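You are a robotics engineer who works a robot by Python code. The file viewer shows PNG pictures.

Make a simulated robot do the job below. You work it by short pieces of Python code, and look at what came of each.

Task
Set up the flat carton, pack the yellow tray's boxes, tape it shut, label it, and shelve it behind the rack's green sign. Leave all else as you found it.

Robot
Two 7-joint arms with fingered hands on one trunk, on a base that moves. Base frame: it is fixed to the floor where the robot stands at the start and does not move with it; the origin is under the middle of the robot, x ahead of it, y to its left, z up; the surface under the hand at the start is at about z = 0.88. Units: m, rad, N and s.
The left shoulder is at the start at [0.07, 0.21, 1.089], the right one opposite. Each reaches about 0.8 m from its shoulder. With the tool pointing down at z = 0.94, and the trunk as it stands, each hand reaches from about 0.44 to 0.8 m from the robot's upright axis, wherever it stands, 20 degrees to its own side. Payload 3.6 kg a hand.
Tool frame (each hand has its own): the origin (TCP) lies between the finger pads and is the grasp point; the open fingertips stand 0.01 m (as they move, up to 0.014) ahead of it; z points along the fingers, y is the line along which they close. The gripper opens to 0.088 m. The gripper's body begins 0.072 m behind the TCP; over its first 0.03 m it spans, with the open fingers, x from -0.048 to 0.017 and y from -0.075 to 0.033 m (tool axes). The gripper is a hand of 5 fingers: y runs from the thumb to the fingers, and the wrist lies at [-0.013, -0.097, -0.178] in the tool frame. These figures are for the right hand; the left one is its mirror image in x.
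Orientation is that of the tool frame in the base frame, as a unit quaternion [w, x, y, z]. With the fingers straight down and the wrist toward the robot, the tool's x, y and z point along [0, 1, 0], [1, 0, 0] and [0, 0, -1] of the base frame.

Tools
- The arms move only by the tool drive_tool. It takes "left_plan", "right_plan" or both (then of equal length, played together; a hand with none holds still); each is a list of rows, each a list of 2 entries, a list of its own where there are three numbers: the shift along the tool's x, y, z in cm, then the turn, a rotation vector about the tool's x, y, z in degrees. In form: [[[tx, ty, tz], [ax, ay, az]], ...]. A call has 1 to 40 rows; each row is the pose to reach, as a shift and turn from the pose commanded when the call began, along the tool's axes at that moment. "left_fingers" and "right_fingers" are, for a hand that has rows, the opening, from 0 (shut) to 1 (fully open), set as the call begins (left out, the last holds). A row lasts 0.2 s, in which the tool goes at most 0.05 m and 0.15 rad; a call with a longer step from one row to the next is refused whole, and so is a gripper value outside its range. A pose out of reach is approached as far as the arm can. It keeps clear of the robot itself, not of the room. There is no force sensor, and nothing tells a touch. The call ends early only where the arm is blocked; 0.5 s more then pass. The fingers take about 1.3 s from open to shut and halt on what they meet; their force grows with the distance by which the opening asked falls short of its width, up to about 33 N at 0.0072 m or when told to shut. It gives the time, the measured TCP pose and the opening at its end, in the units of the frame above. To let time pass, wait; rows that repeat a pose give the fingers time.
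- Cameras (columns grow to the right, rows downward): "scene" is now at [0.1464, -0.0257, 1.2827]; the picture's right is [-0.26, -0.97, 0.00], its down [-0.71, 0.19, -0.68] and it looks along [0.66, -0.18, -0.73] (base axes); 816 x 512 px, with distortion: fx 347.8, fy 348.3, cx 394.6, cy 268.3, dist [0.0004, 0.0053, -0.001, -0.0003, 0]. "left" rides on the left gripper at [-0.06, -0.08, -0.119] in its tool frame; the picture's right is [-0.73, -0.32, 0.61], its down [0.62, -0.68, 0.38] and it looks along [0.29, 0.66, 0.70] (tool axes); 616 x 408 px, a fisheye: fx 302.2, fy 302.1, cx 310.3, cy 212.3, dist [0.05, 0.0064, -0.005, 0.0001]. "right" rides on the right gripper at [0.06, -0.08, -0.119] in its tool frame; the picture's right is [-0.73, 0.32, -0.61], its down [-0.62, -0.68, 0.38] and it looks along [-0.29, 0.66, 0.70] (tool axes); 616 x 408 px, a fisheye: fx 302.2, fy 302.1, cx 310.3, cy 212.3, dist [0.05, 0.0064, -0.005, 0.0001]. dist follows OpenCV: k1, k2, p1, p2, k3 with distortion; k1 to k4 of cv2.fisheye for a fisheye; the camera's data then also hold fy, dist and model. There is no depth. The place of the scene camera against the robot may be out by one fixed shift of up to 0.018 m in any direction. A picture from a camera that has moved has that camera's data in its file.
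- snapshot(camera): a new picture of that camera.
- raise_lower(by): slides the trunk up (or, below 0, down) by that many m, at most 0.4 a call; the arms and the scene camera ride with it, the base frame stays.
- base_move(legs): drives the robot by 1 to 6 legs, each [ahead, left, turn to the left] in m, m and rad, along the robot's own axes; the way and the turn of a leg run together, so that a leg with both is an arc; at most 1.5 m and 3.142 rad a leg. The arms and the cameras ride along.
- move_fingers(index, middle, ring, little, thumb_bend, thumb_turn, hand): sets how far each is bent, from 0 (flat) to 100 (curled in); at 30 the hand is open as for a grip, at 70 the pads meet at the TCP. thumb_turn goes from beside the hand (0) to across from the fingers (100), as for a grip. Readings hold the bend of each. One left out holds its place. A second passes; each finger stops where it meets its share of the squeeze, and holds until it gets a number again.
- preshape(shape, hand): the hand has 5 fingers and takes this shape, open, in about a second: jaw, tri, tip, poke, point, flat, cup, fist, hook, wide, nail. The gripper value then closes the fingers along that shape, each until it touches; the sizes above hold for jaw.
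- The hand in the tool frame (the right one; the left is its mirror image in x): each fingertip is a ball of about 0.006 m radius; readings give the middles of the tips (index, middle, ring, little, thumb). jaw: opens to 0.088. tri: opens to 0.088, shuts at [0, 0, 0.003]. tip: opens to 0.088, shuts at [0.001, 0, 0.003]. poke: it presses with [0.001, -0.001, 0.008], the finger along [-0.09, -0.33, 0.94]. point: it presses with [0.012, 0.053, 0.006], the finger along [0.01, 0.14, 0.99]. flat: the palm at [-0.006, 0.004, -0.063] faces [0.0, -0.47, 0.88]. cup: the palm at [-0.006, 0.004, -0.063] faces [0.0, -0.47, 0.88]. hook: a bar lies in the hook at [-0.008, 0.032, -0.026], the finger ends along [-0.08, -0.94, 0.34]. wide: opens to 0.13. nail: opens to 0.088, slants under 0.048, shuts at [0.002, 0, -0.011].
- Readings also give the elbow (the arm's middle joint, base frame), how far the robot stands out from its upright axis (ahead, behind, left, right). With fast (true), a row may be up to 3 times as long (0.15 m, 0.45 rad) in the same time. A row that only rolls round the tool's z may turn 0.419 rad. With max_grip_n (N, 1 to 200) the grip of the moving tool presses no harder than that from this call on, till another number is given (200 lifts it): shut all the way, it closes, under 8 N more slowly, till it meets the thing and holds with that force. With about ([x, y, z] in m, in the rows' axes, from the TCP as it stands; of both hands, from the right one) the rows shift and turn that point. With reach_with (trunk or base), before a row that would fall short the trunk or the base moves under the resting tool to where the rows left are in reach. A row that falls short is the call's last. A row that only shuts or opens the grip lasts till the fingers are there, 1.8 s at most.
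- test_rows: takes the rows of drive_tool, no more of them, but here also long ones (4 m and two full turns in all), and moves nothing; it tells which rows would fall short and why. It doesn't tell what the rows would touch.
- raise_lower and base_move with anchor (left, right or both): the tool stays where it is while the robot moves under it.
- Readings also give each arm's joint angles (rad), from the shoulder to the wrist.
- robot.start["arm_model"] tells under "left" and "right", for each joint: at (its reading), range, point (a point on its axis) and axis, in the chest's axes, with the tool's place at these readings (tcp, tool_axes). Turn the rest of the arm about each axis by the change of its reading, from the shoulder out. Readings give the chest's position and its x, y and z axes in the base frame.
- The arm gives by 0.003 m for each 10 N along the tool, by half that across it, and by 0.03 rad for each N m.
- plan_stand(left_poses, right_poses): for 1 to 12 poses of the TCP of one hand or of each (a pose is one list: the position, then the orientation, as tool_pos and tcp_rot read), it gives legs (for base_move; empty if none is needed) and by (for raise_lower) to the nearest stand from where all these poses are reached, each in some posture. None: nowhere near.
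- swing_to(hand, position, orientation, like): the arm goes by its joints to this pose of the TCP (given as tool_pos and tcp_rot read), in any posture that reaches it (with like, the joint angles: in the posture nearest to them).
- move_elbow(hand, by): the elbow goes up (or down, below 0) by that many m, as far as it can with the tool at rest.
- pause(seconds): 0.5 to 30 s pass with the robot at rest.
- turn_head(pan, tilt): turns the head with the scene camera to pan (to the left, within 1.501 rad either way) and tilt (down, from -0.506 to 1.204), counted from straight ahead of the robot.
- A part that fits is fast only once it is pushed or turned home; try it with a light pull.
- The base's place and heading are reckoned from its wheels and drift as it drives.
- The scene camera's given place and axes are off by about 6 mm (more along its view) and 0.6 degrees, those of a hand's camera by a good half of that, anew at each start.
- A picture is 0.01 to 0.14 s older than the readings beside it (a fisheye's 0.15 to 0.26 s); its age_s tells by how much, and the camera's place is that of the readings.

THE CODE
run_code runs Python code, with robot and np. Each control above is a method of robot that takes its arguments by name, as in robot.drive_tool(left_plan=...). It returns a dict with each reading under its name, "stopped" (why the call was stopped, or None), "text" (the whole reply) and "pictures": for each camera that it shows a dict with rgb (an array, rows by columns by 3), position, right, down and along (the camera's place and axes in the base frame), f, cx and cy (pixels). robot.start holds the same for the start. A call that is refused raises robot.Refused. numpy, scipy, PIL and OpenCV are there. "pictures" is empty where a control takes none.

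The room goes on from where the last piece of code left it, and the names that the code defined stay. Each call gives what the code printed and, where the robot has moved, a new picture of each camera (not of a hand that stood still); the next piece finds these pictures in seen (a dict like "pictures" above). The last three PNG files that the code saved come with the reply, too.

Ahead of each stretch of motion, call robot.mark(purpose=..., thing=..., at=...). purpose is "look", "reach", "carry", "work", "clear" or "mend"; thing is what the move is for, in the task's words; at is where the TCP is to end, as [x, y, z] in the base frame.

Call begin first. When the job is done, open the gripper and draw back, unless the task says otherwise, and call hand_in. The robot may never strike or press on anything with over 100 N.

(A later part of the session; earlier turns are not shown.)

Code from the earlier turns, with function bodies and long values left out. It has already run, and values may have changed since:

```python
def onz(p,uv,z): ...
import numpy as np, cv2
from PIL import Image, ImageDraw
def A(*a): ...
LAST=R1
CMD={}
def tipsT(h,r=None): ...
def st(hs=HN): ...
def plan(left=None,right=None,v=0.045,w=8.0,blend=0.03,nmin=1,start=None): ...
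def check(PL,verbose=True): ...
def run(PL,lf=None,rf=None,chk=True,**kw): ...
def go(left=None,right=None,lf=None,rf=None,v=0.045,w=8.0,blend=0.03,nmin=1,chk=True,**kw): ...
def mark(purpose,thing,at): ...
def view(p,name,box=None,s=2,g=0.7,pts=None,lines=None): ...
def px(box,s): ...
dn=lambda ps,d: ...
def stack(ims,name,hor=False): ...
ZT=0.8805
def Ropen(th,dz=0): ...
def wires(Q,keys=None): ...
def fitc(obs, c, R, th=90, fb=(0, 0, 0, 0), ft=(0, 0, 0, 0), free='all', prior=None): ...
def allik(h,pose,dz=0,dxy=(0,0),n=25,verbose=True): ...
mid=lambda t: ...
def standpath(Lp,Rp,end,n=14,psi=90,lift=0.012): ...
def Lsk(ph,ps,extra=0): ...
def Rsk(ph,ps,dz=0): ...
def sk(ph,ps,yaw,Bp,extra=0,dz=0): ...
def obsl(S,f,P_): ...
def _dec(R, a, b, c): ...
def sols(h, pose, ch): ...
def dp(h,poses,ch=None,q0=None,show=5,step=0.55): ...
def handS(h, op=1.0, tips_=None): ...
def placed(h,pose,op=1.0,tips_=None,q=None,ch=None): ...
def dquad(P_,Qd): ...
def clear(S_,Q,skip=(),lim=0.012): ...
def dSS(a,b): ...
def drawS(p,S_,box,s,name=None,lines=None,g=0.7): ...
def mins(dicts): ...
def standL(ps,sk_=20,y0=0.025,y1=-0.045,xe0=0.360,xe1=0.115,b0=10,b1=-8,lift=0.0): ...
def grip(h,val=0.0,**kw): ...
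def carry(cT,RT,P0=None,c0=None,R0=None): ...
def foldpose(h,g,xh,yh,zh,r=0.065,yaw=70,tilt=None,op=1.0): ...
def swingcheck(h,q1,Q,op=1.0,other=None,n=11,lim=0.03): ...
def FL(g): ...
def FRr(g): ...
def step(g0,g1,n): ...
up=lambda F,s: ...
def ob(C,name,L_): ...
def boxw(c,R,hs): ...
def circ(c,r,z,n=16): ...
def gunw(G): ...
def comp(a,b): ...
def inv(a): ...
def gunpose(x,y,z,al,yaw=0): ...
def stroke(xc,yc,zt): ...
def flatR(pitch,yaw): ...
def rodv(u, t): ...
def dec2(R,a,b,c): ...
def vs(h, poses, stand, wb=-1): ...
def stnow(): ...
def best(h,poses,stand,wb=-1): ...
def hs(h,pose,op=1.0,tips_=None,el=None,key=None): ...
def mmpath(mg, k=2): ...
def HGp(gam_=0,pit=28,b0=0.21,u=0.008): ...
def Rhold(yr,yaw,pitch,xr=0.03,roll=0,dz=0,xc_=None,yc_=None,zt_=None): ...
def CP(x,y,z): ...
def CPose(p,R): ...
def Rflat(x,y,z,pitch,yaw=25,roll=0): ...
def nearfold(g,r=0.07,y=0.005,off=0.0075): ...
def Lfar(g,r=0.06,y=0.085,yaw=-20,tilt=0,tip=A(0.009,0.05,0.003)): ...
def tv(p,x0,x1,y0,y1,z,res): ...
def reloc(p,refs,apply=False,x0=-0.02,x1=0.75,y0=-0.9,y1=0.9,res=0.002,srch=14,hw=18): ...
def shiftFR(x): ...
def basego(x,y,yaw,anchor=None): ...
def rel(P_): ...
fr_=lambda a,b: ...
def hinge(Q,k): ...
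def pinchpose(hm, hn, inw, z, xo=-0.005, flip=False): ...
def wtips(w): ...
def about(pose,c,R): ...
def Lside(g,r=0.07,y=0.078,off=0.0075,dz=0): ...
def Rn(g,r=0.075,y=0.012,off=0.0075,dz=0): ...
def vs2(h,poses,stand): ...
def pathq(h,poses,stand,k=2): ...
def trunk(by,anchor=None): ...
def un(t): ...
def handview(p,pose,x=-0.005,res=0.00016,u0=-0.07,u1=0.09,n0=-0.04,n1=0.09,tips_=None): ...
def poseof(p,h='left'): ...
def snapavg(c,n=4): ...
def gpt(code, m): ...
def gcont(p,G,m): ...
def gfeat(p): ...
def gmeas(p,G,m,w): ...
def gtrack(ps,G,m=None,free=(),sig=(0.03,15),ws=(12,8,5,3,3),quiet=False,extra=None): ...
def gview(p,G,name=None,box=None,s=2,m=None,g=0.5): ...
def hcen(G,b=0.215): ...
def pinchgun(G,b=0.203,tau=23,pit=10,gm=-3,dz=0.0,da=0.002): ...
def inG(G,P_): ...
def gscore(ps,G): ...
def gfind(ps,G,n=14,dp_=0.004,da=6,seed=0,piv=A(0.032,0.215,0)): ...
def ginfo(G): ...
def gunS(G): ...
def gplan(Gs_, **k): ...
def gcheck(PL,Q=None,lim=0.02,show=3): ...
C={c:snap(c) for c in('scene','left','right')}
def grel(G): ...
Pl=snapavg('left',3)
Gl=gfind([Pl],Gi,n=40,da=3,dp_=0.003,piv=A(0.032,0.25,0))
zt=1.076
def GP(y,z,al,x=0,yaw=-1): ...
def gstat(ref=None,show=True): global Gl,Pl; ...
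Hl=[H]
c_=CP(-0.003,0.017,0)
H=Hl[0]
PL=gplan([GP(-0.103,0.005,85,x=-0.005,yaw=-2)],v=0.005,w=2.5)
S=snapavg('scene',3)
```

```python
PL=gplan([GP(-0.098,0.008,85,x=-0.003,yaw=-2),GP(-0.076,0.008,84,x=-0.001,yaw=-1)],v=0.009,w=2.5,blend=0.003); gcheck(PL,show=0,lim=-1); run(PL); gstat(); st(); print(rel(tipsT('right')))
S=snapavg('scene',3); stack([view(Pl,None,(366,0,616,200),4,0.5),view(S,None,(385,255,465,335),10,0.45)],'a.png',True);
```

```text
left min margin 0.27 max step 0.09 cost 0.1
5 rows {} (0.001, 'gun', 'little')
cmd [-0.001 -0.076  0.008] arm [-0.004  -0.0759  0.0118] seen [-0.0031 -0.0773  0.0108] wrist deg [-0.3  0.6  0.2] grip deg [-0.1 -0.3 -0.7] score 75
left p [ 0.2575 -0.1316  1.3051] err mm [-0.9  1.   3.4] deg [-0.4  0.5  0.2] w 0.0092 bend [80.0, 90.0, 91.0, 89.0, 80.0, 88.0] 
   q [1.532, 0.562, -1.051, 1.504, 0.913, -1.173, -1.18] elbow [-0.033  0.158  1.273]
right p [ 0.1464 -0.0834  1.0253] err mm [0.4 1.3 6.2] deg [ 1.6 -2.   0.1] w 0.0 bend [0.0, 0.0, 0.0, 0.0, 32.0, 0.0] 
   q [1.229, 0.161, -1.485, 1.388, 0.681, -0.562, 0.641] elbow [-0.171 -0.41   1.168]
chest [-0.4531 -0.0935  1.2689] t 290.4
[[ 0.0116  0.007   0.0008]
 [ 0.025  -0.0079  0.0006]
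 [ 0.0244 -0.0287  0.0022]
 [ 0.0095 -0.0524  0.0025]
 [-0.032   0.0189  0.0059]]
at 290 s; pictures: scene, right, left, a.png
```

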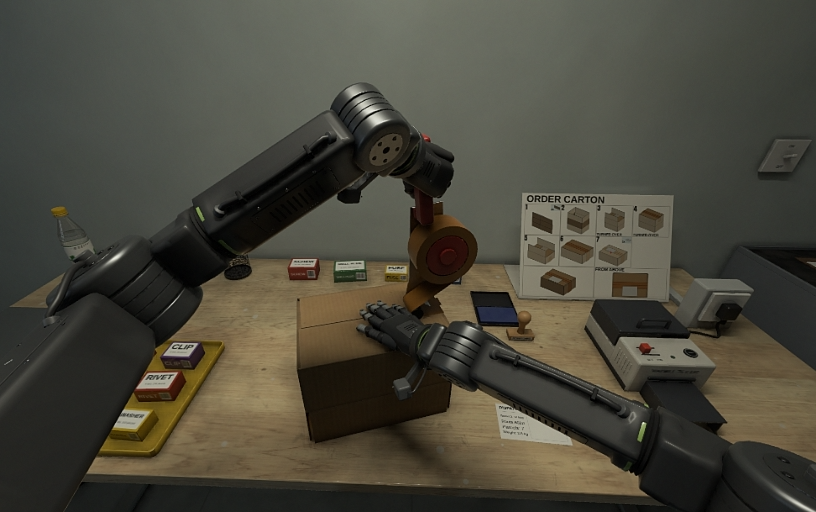

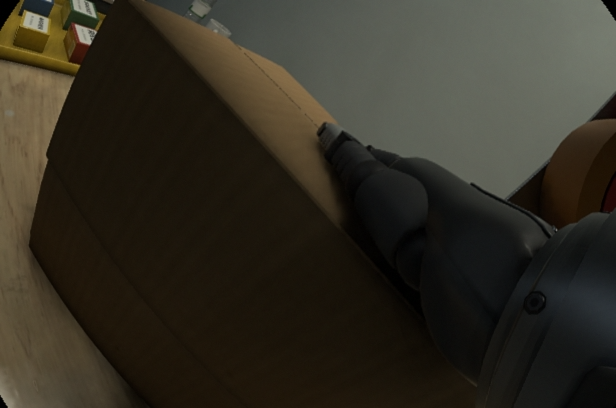

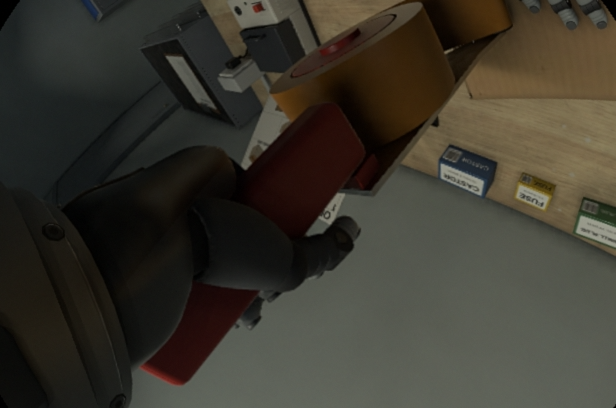

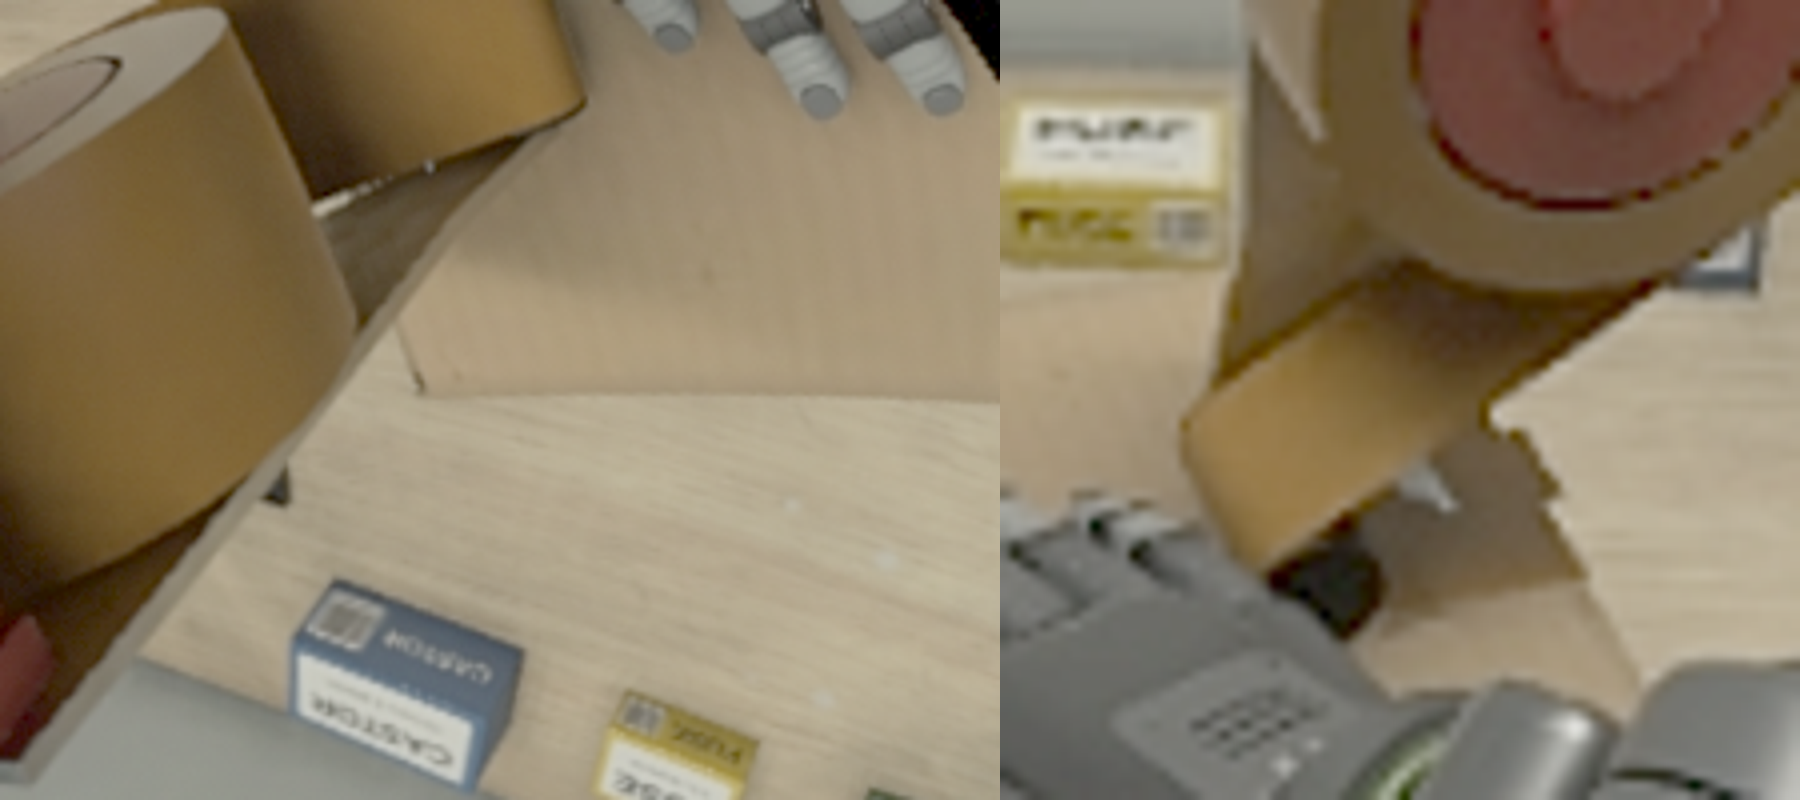

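```python
R2=Rflat(-0.046,0.01,-0.012,12,18)
PL=plan(right=[dn(CMD['right'],A(-0.004,0,0.026)),dn(R2,A(0,0,0.028)),R2],v=0.03,blend=0.012); dp('right',PL['right'],q0=LAST['right_joint angles'],show=0)
mark('work','near long flap of the carton',R2[0]); run(PL); st(['right']); print(rel(tipsT('right'))); gstat()
S=snapavg('scene',3); stack([view(Pl,None,(366,0,616,200),4,0.5),view(S,None,(290,265,470,425),5,0.45)],'a.png',True);
```

```text
right min margin 0.56 max step 0.11 cost 0.5
right p [ 0.0668 -0.0915  1.0302] err mm [-0.5  0.2  5.4] deg [ 1.7 -2.  -0. ] w 0.0 bend [0.0, 0.0, 0.0, 0.0, 32.0, 0.0] 
   q [1.213, 0.293, -1.482, 1.756, 0.599, -0.826, 0.796] elbow [-0.187 -0.448  1.164]
chest [-0.4539 -0.0943  1.2683] t 292.2
[[-0.061   0.0246  0.0022]
 [-0.0469  0.0099  0.0029]
 [-0.0479 -0.01    0.0026]
 [-0.0641 -0.0343  0.0027]
 [-0.105   0.0372  0.008 ]]
cmd [-0.001 -0.076  0.008] arm [-0.0031 -0.0755  0.0117] seen [-0.0033 -0.0766  0.0109] wrist deg [-0.1  0.4  0.1] grip deg [-0.  -0.  -0.5] score 76
at 292 s; pictures: scene, right, a.png
```

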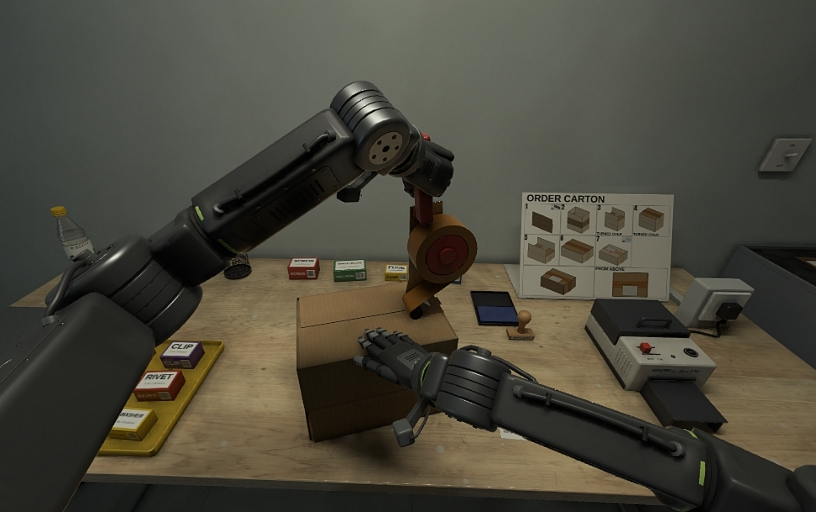

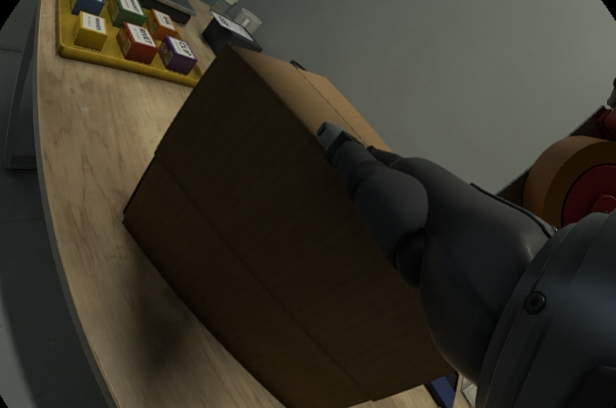

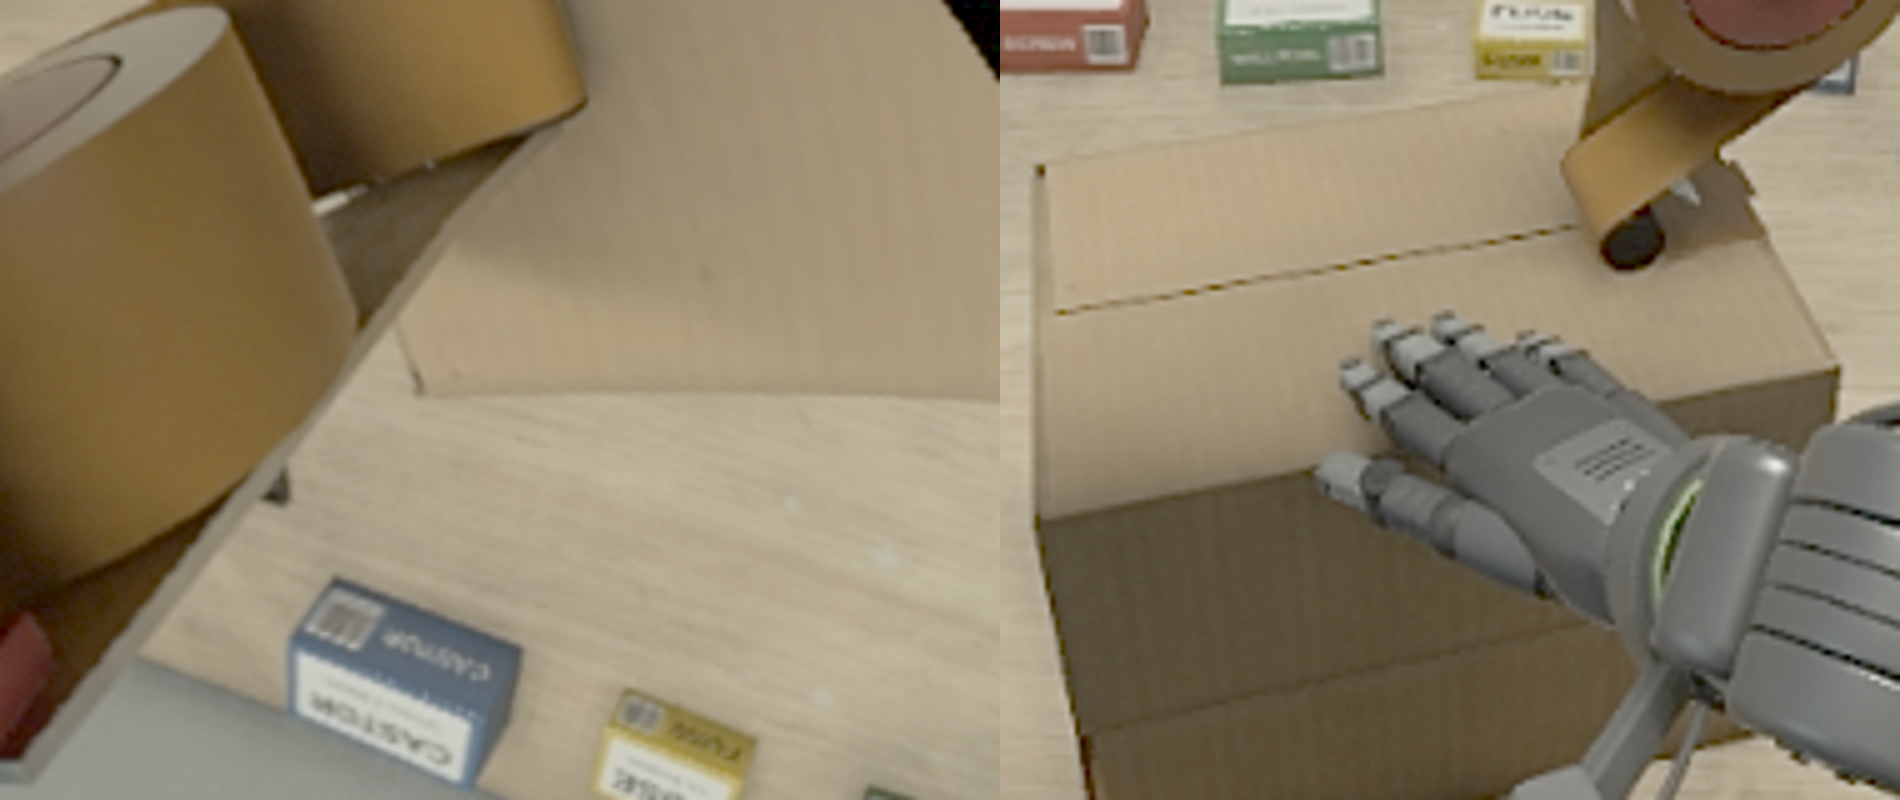

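```python
fs=px((290-200,265),5)
for nm,u in [('seam L',(1055,313)),('seam mid',(1575,228)),('near L hinge',(1040,521)),('far L hinge',(1040,170)),('near R hinge',(1838,366))]: print(nm,rel(onz(S,fs(*u),zt-0.001)[0]))
for aw in (15,25,35):
    W_=[(-0.076,0.008,84),(-0.04,0.008,82),(0,0.008,79),(0.04,0.007,76),(0.08,0.006,72),(0.12,0.005,68),(0.133,0.008,58),(0.138,0.004,48),(0.141,-0.004,(48+aw)/2),(0.141,-0.015,aw),(0.14,-0.05,aw),(0.14,-0.05,40),(0.14,-0.05,55),(0.14,-0.05,70)]
    m,q,mg,el,w=pathq('left',[comp(GP(*w_),H) for w_ in W_],stnow(),3); print(aw,np.round(mg,2)); print('   ',np.round(q[10],2),np.round(el[10],2),np.round(w[10],2))
```

```text
seam L [ 0.0024  0.1166 -0.001 ]
seam mid [-0.0007 -0.0701 -0.001 ]
near L hinge [-0.0919  0.1259 -0.001 ]
far L hinge [ 0.0886  0.1179 -0.001 ]
near R hinge [-0.0944 -0.1327 -0.001 ]
15 [0.66 0.63 0.69 0.64 0.56 0.52 0.52 0.54 0.6  0.54 0.45 0.42 0.44 0.46]
    [-0.07  0.44  0.81  1.63  2.27 -0.96 -2.5 ] [-0.29  0.24  1.  ] [-0.04  0.37  1.07]
25 [0.66 0.63 0.69 0.64 0.56 0.52 0.52 0.54 0.6  0.62 0.52 0.6  0.5  0.48]
    [-0.22  0.65  0.72  1.76  2.31 -0.76 -2.48] [-0.31  0.29  1.04] [-0.04  0.36  1.12]
35 [0.66 0.63 0.69 0.64 0.56 0.52 0.52 0.54 0.57 0.61 0.59 0.6  0.5  0.48]
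    [-0.35  0.86  0.69  1.87  2.28 -0.58 -2.4 ] [-0.31  0.34  1.09] [-0.03  0.34  1.18]
at 292 s; pictures: none, as the robot has not moved
```

```python
W_=[(-0.04,0.008,82,0.001),(0,0.0075,79,0.002),(0.04,0.007,76,0.003),(0.08,0.006,72,0.003),(0.112,0.005,68,0.004)]
PL=gplan([GP(y,z,a,x) for y,z,a,x in W_],v=0.016,w=4); gcheck(PL,show=0,lim=-1)
mark('work','tape along the bottom seam',PL['left'][-1][0]); run(PL); gstat(); st()
S=snapavg('scene',3); Rr=snapavg('right',2); stack([view(Pl,None,(366,0,616,200),4,0.5),view(S,None,(270,265,470,425),5,0.45)],'a.png',True);
```

```text
left min margin 0.25 max step 0.11 cost 0.5
14 rows {} (0.017, 'gun', 'middle')
cmd [0.004 0.112 0.005] arm [0.0026 0.1123 0.0088] seen [-0.0018  0.1056  0.0108] wrist deg [-0.6  0.4 -0. ] grip deg [-1.1  0.7 -1.3] score 74
left p [0.1865 0.1085 1.301 ] err mm [-0.7  2.3  3.2] deg [-0.7  0.2 -0. ] w 0.0097 bend [80.0, 91.0, 91.0, 89.0, 82.0, 89.0] 
   q [1.159, 1.449, -0.794, 1.979, 1.422, -0.665, -1.332] elbow [-0.197  0.366  1.269]
right p [ 0.068  -0.0884  1.0317] err mm [0.7 3.3 6.9] deg [ 2.1 -2.8 -0.1] w 0.0 bend [0.0, 0.0, 1.0, 0.0, 32.0, 0.0] 
   q [1.204, 0.295, -1.48, 1.754, 0.579, -0.813, 0.799] elbow [-0.185 -0.448  1.166]
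chest [-0.4539 -0.0944  1.2707] t 295.7
at 296 s; pictures: scene, left, a.png
```

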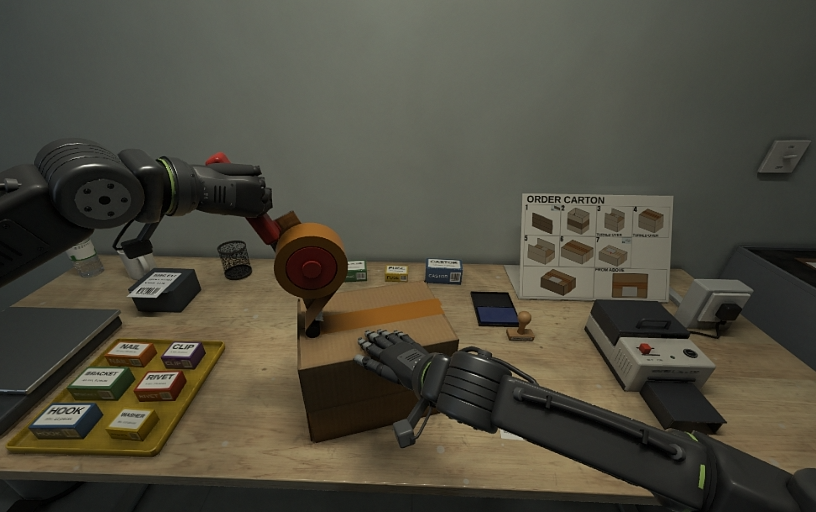

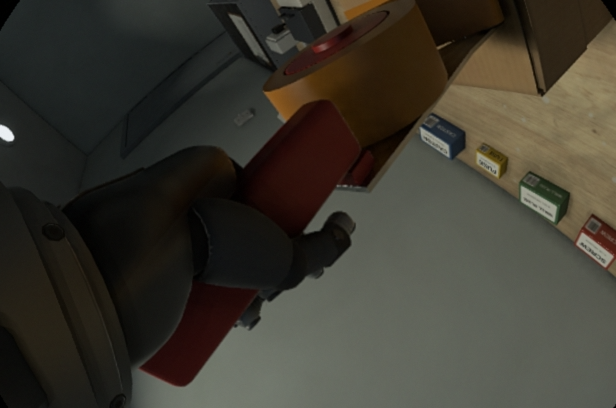

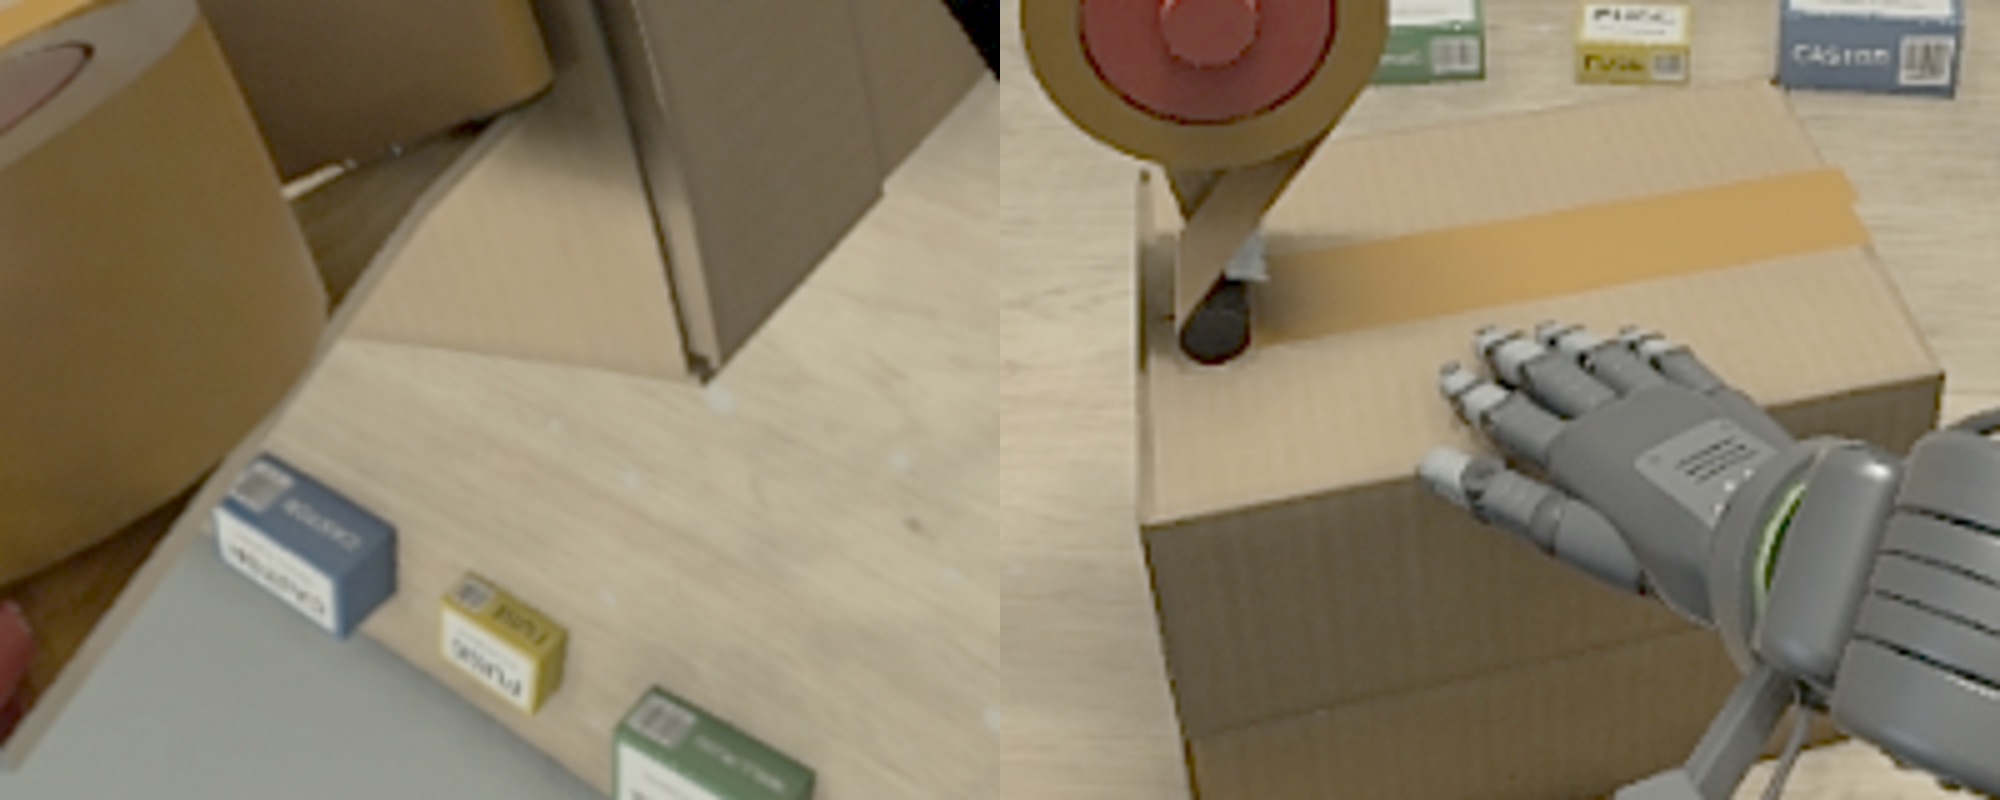

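```python
fa=px((366,0),4)
for nm,u,z in [('wall top',(627,3),-0.005),('wall top far',(722,370),-0.005),('flap end',(600,30),0),('flap far',(690,370),0),('wall bot far',(885,188),-0.1),('wall bot',(860,10),-0.1),('table',(992,72),ZT-zt)]: print(nm,rel(onz(Pl,fa(*u),zt+z)[0]))
ginfo(Gl); grel(Gl)
```

```text
wall top [ 0.0132  0.1296 -0.005 ]
wall top far [ 0.0913  0.1288 -0.005 ]
flap end [0.0163 0.1252 0.    ]
flap far [0.0893 0.124  0.    ]
wall bot far [ 0.0906  0.1275 -0.1   ]
wall bot [ 0.0454  0.131  -0.1   ]
table [ 0.0926  0.1264 -0.1955]
hand in gun: p [ 0.0465  0.2145 -0.0453] yaw,tau,pit [-37.1   8.9  15.7]
[[ 0.0041  0.2188 -0.0339]
 [ 0.0017  0.2373 -0.019 ]
 [ 0.0025  0.2532 -0.0198]
 [ 0.0109  0.258  -0.0189]
 [ 0.0026  0.1937 -0.0344]]
handle centre in tool [[-0.0272, 0.0083, -0.0408], [-0.0036, -0.0081, -0.0493], [0.0201, -0.0245, -0.0577]]
roller rel [-0.0018  0.1056  0.0108] alpha 66.3 axis [-0.999  0.042  0.019]
at 296 s; pictures: none, as the robot has not moved
```

```python
H=Hl[0]
W_=[(0.116,0.008,62),(0.126,0.006,54),(0.132,0.003,47),(0.136,-0.003,40),(0.137,-0.012,34),(0.137,-0.03,26),(0.137,-0.05,22)]
PL=gplan([GP(y,z,a,0.002,-2) for y,z,a in W_],v=0.009,w=4,blend=0.002); gcheck(PL,show=0,lim=-1); print(check(PL))
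mark('work','tape down the left end wall',PL['left'][-1][0]); run(PL,chk=False); gstat(); st()
S=snapavg('scene',3); stack([view(Pl,None,(366,0,616,200),4,0.5),view(S,None,(220,265,470,465),4,0.45)],'a.png',True);
```

```text
left min margin 0.31 max step 0.46 cost 16.0
14 rows {} (0.078, 'gun', 'index')
14 rows: every row is in reach
True
cmd [ 0.002  0.137 -0.05 ] arm [ 0.0031  0.1367 -0.0484] seen [-0.009   0.1464 -0.0598] wrist deg [-0.2  0.   0. ] grip deg [ 3.  -1.2 -3.6] score 60
left p [0.139  0.2714 1.1505] err mm [0.9 0.5 1. ] deg [-0.2 -0.   0. ] w 0.0126 bend [83.0, 91.0, 90.0, 89.0, 82.0, 88.0] 
   q [2.805, 2.382, -2.499, 1.716, 2.658, -0.674, -2.744] elbow [-0.322  0.32   1.065]
right p [ 0.0683 -0.0881  1.0316] err mm [0.9 3.6 6.8] deg [ 2.1 -2.8 -0.1] w 0.0 bend [0.0, 0.0, 1.0, 0.0, 32.0, 0.0] 
   q [1.206, 0.297, -1.477, 1.758, 0.583, -0.815, 0.796] elbow [-0.185 -0.446  1.16 ]
chest [-0.4553 -0.0917  1.2701] t 300.0
at 300 s; pictures: scene, left, a.png
```

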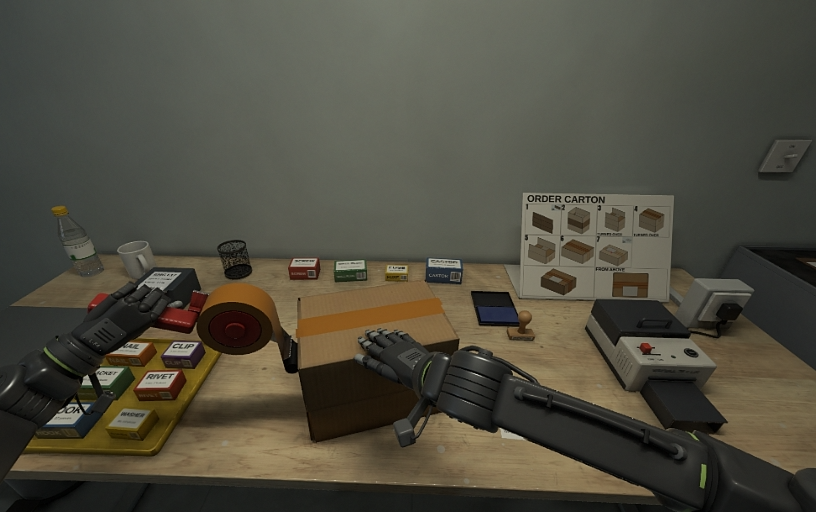

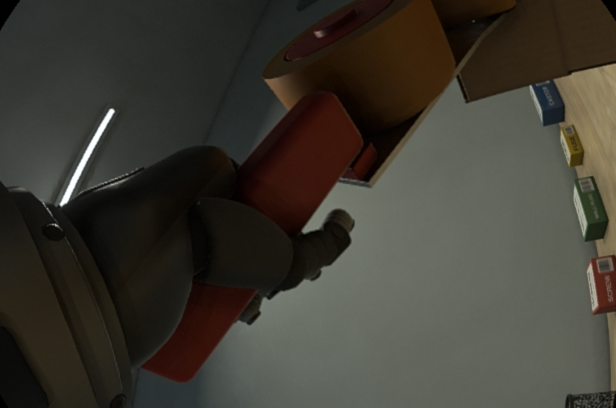

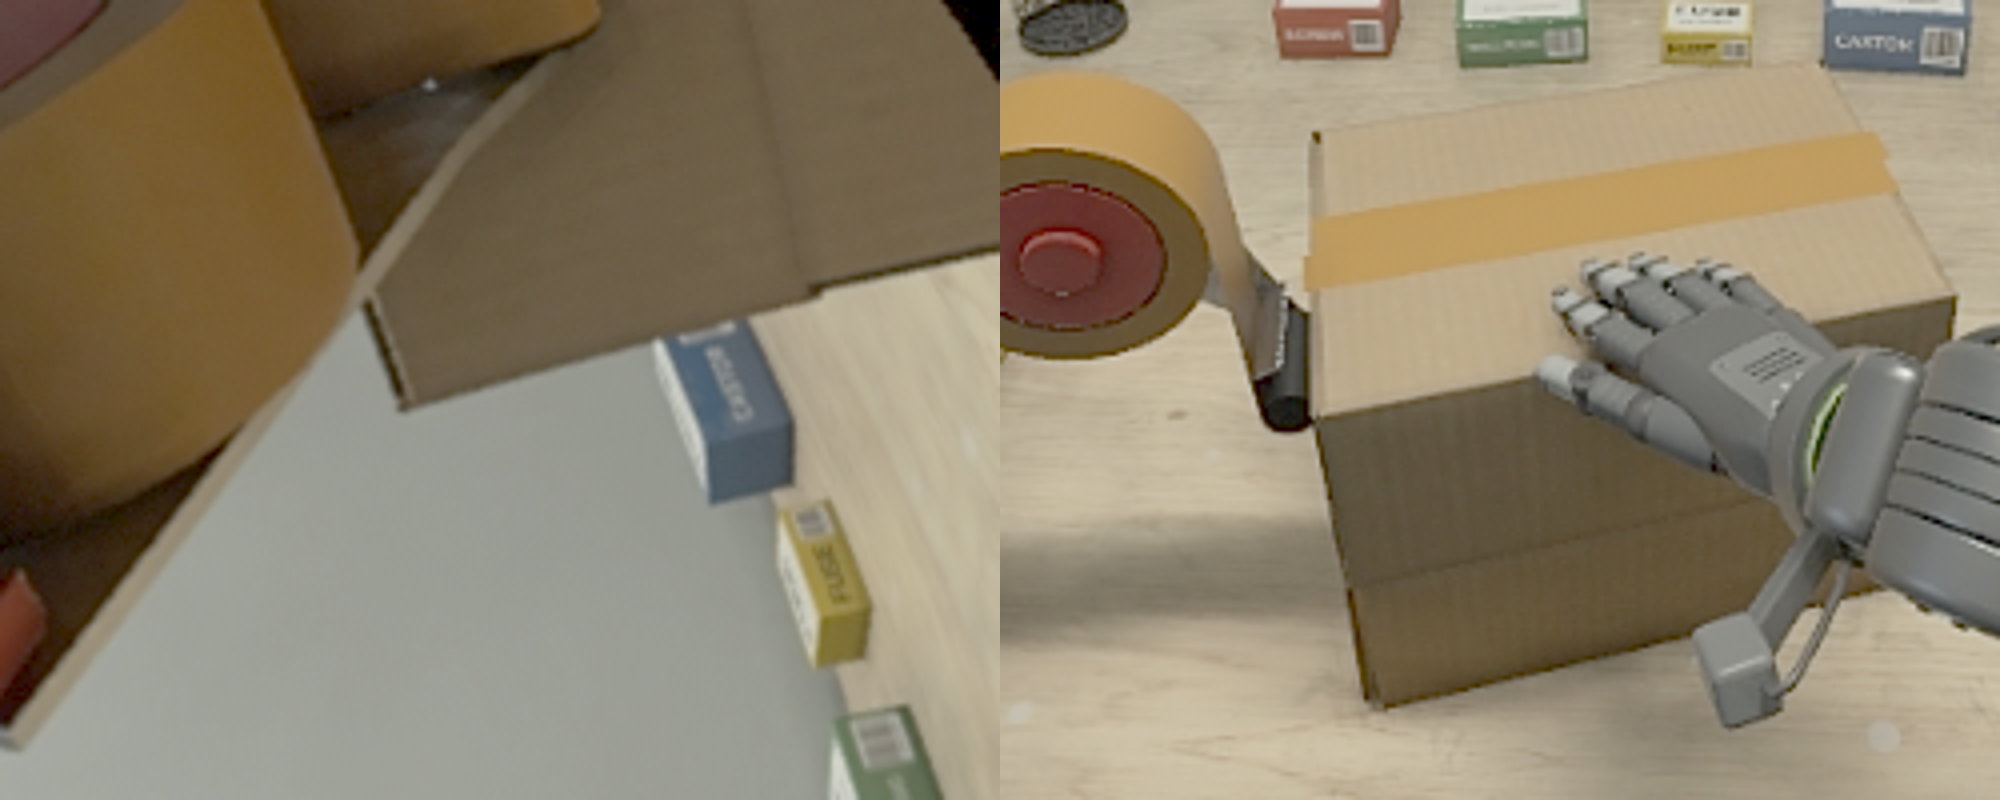

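```python
import time, inspect
ps=snapavg('scene',4); pl=snapavg('left',4); pr=snapavg('right',4)
view(ps,'s.png',None,2); view(pl,'l.png',None,2); view(pr,'r.png',None,2)
print(st())
```

```text
left p [0.139  0.2714 1.1505] err mm [0.9 0.5 1. ] deg [-0.2 -0.   0. ] w 0.0126 bend [83.0, 91.0, 90.0, 89.0, 82.0, 88.0] 
   q [2.805, 2.382, -2.499, 1.716, 2.658, -0.674, -2.744] elbow [-0.322  0.32   1.065]
right p [ 0.0683 -0.0881  1.0316] err mm [0.9 3.6 6.8] deg [ 2.1 -2.8 -0.1] w 0.0 bend [0.0, 0.0, 1.0, 0.0, 32.0, 0.0] 
   q [1.206, 0.297, -1.477, 1.758, 0.583, -0.815, 0.796] elbow [-0.185 -0.446  1.16 ]
chest [-0.4553 -0.0917  1.2701] t 300.0
None
at 300 s; pictures: s.png, l.png, r.png
```

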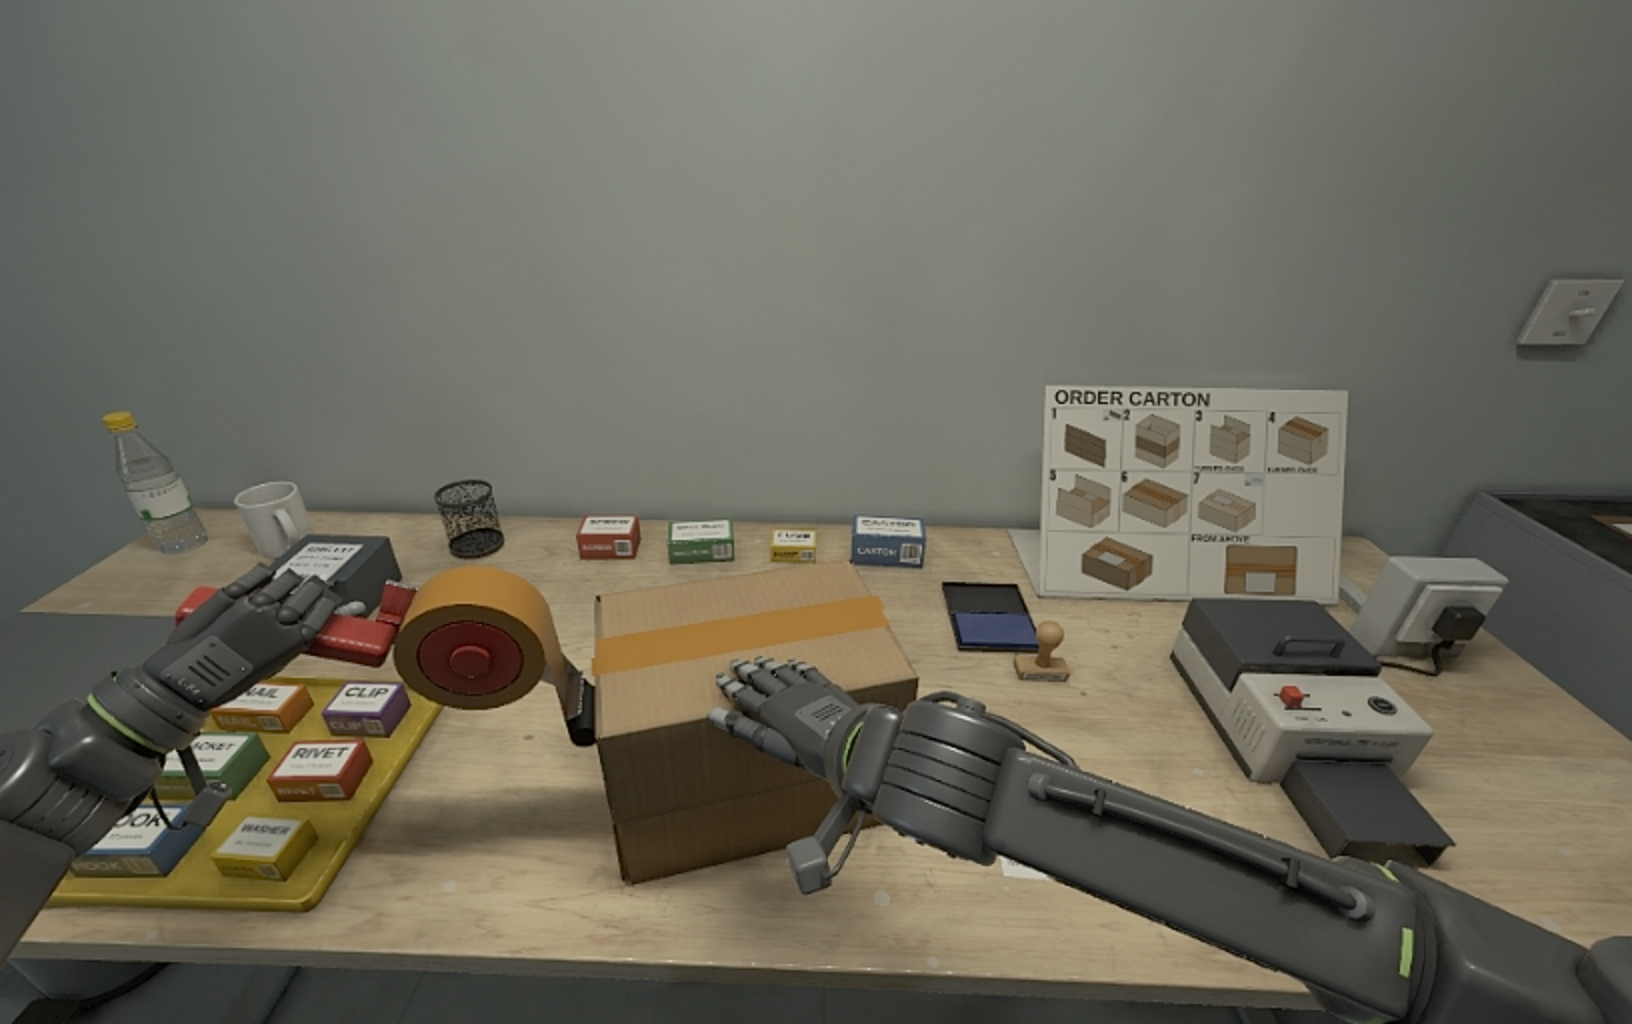

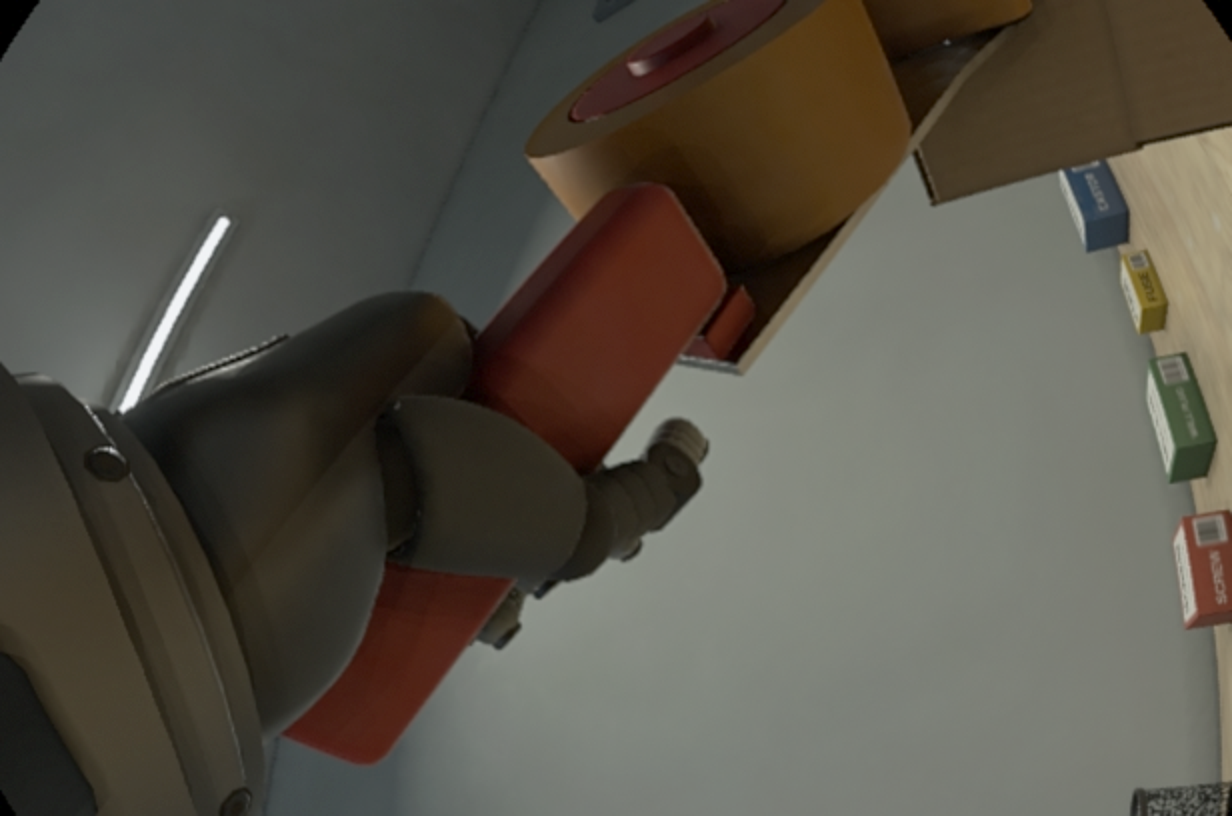

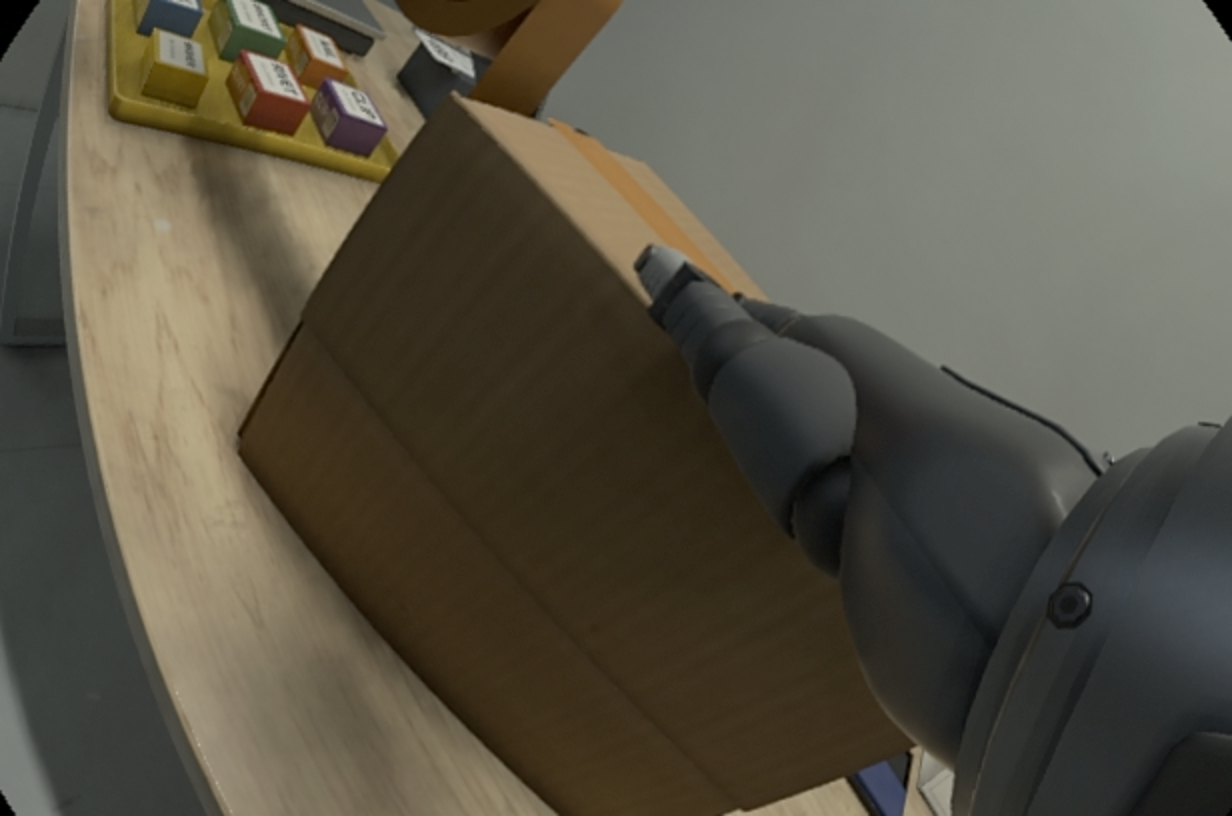

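```python
ps=snapavg('scene',8); pl=snapavg('left',8); pr=snapavg('right',8)
def crop(p,box,s,g=0.6):
    x0,y0,x1,y1=box
    im=Image.fromarray(p['rgb'][y0:y1,x0:x1]).resize(((x1-x0)*s,(y1-y0)*s),Image.BICUBIC)
    a=(np.array(im)/255.)**g*255
    return a.astype(np.uint8)
stack([crop(ps,(255,290,335,390),9),crop(ps,(410,275,480,375),9)],'s.png',True)
stack([crop(pl,(410,0,616,120),7,0.5)],'l.png')
stack([crop(pr,(190,0,350,110),8,0.55)],'r.png')
```

```text
at 300 s; pictures: s.png, l.png, r.png
```

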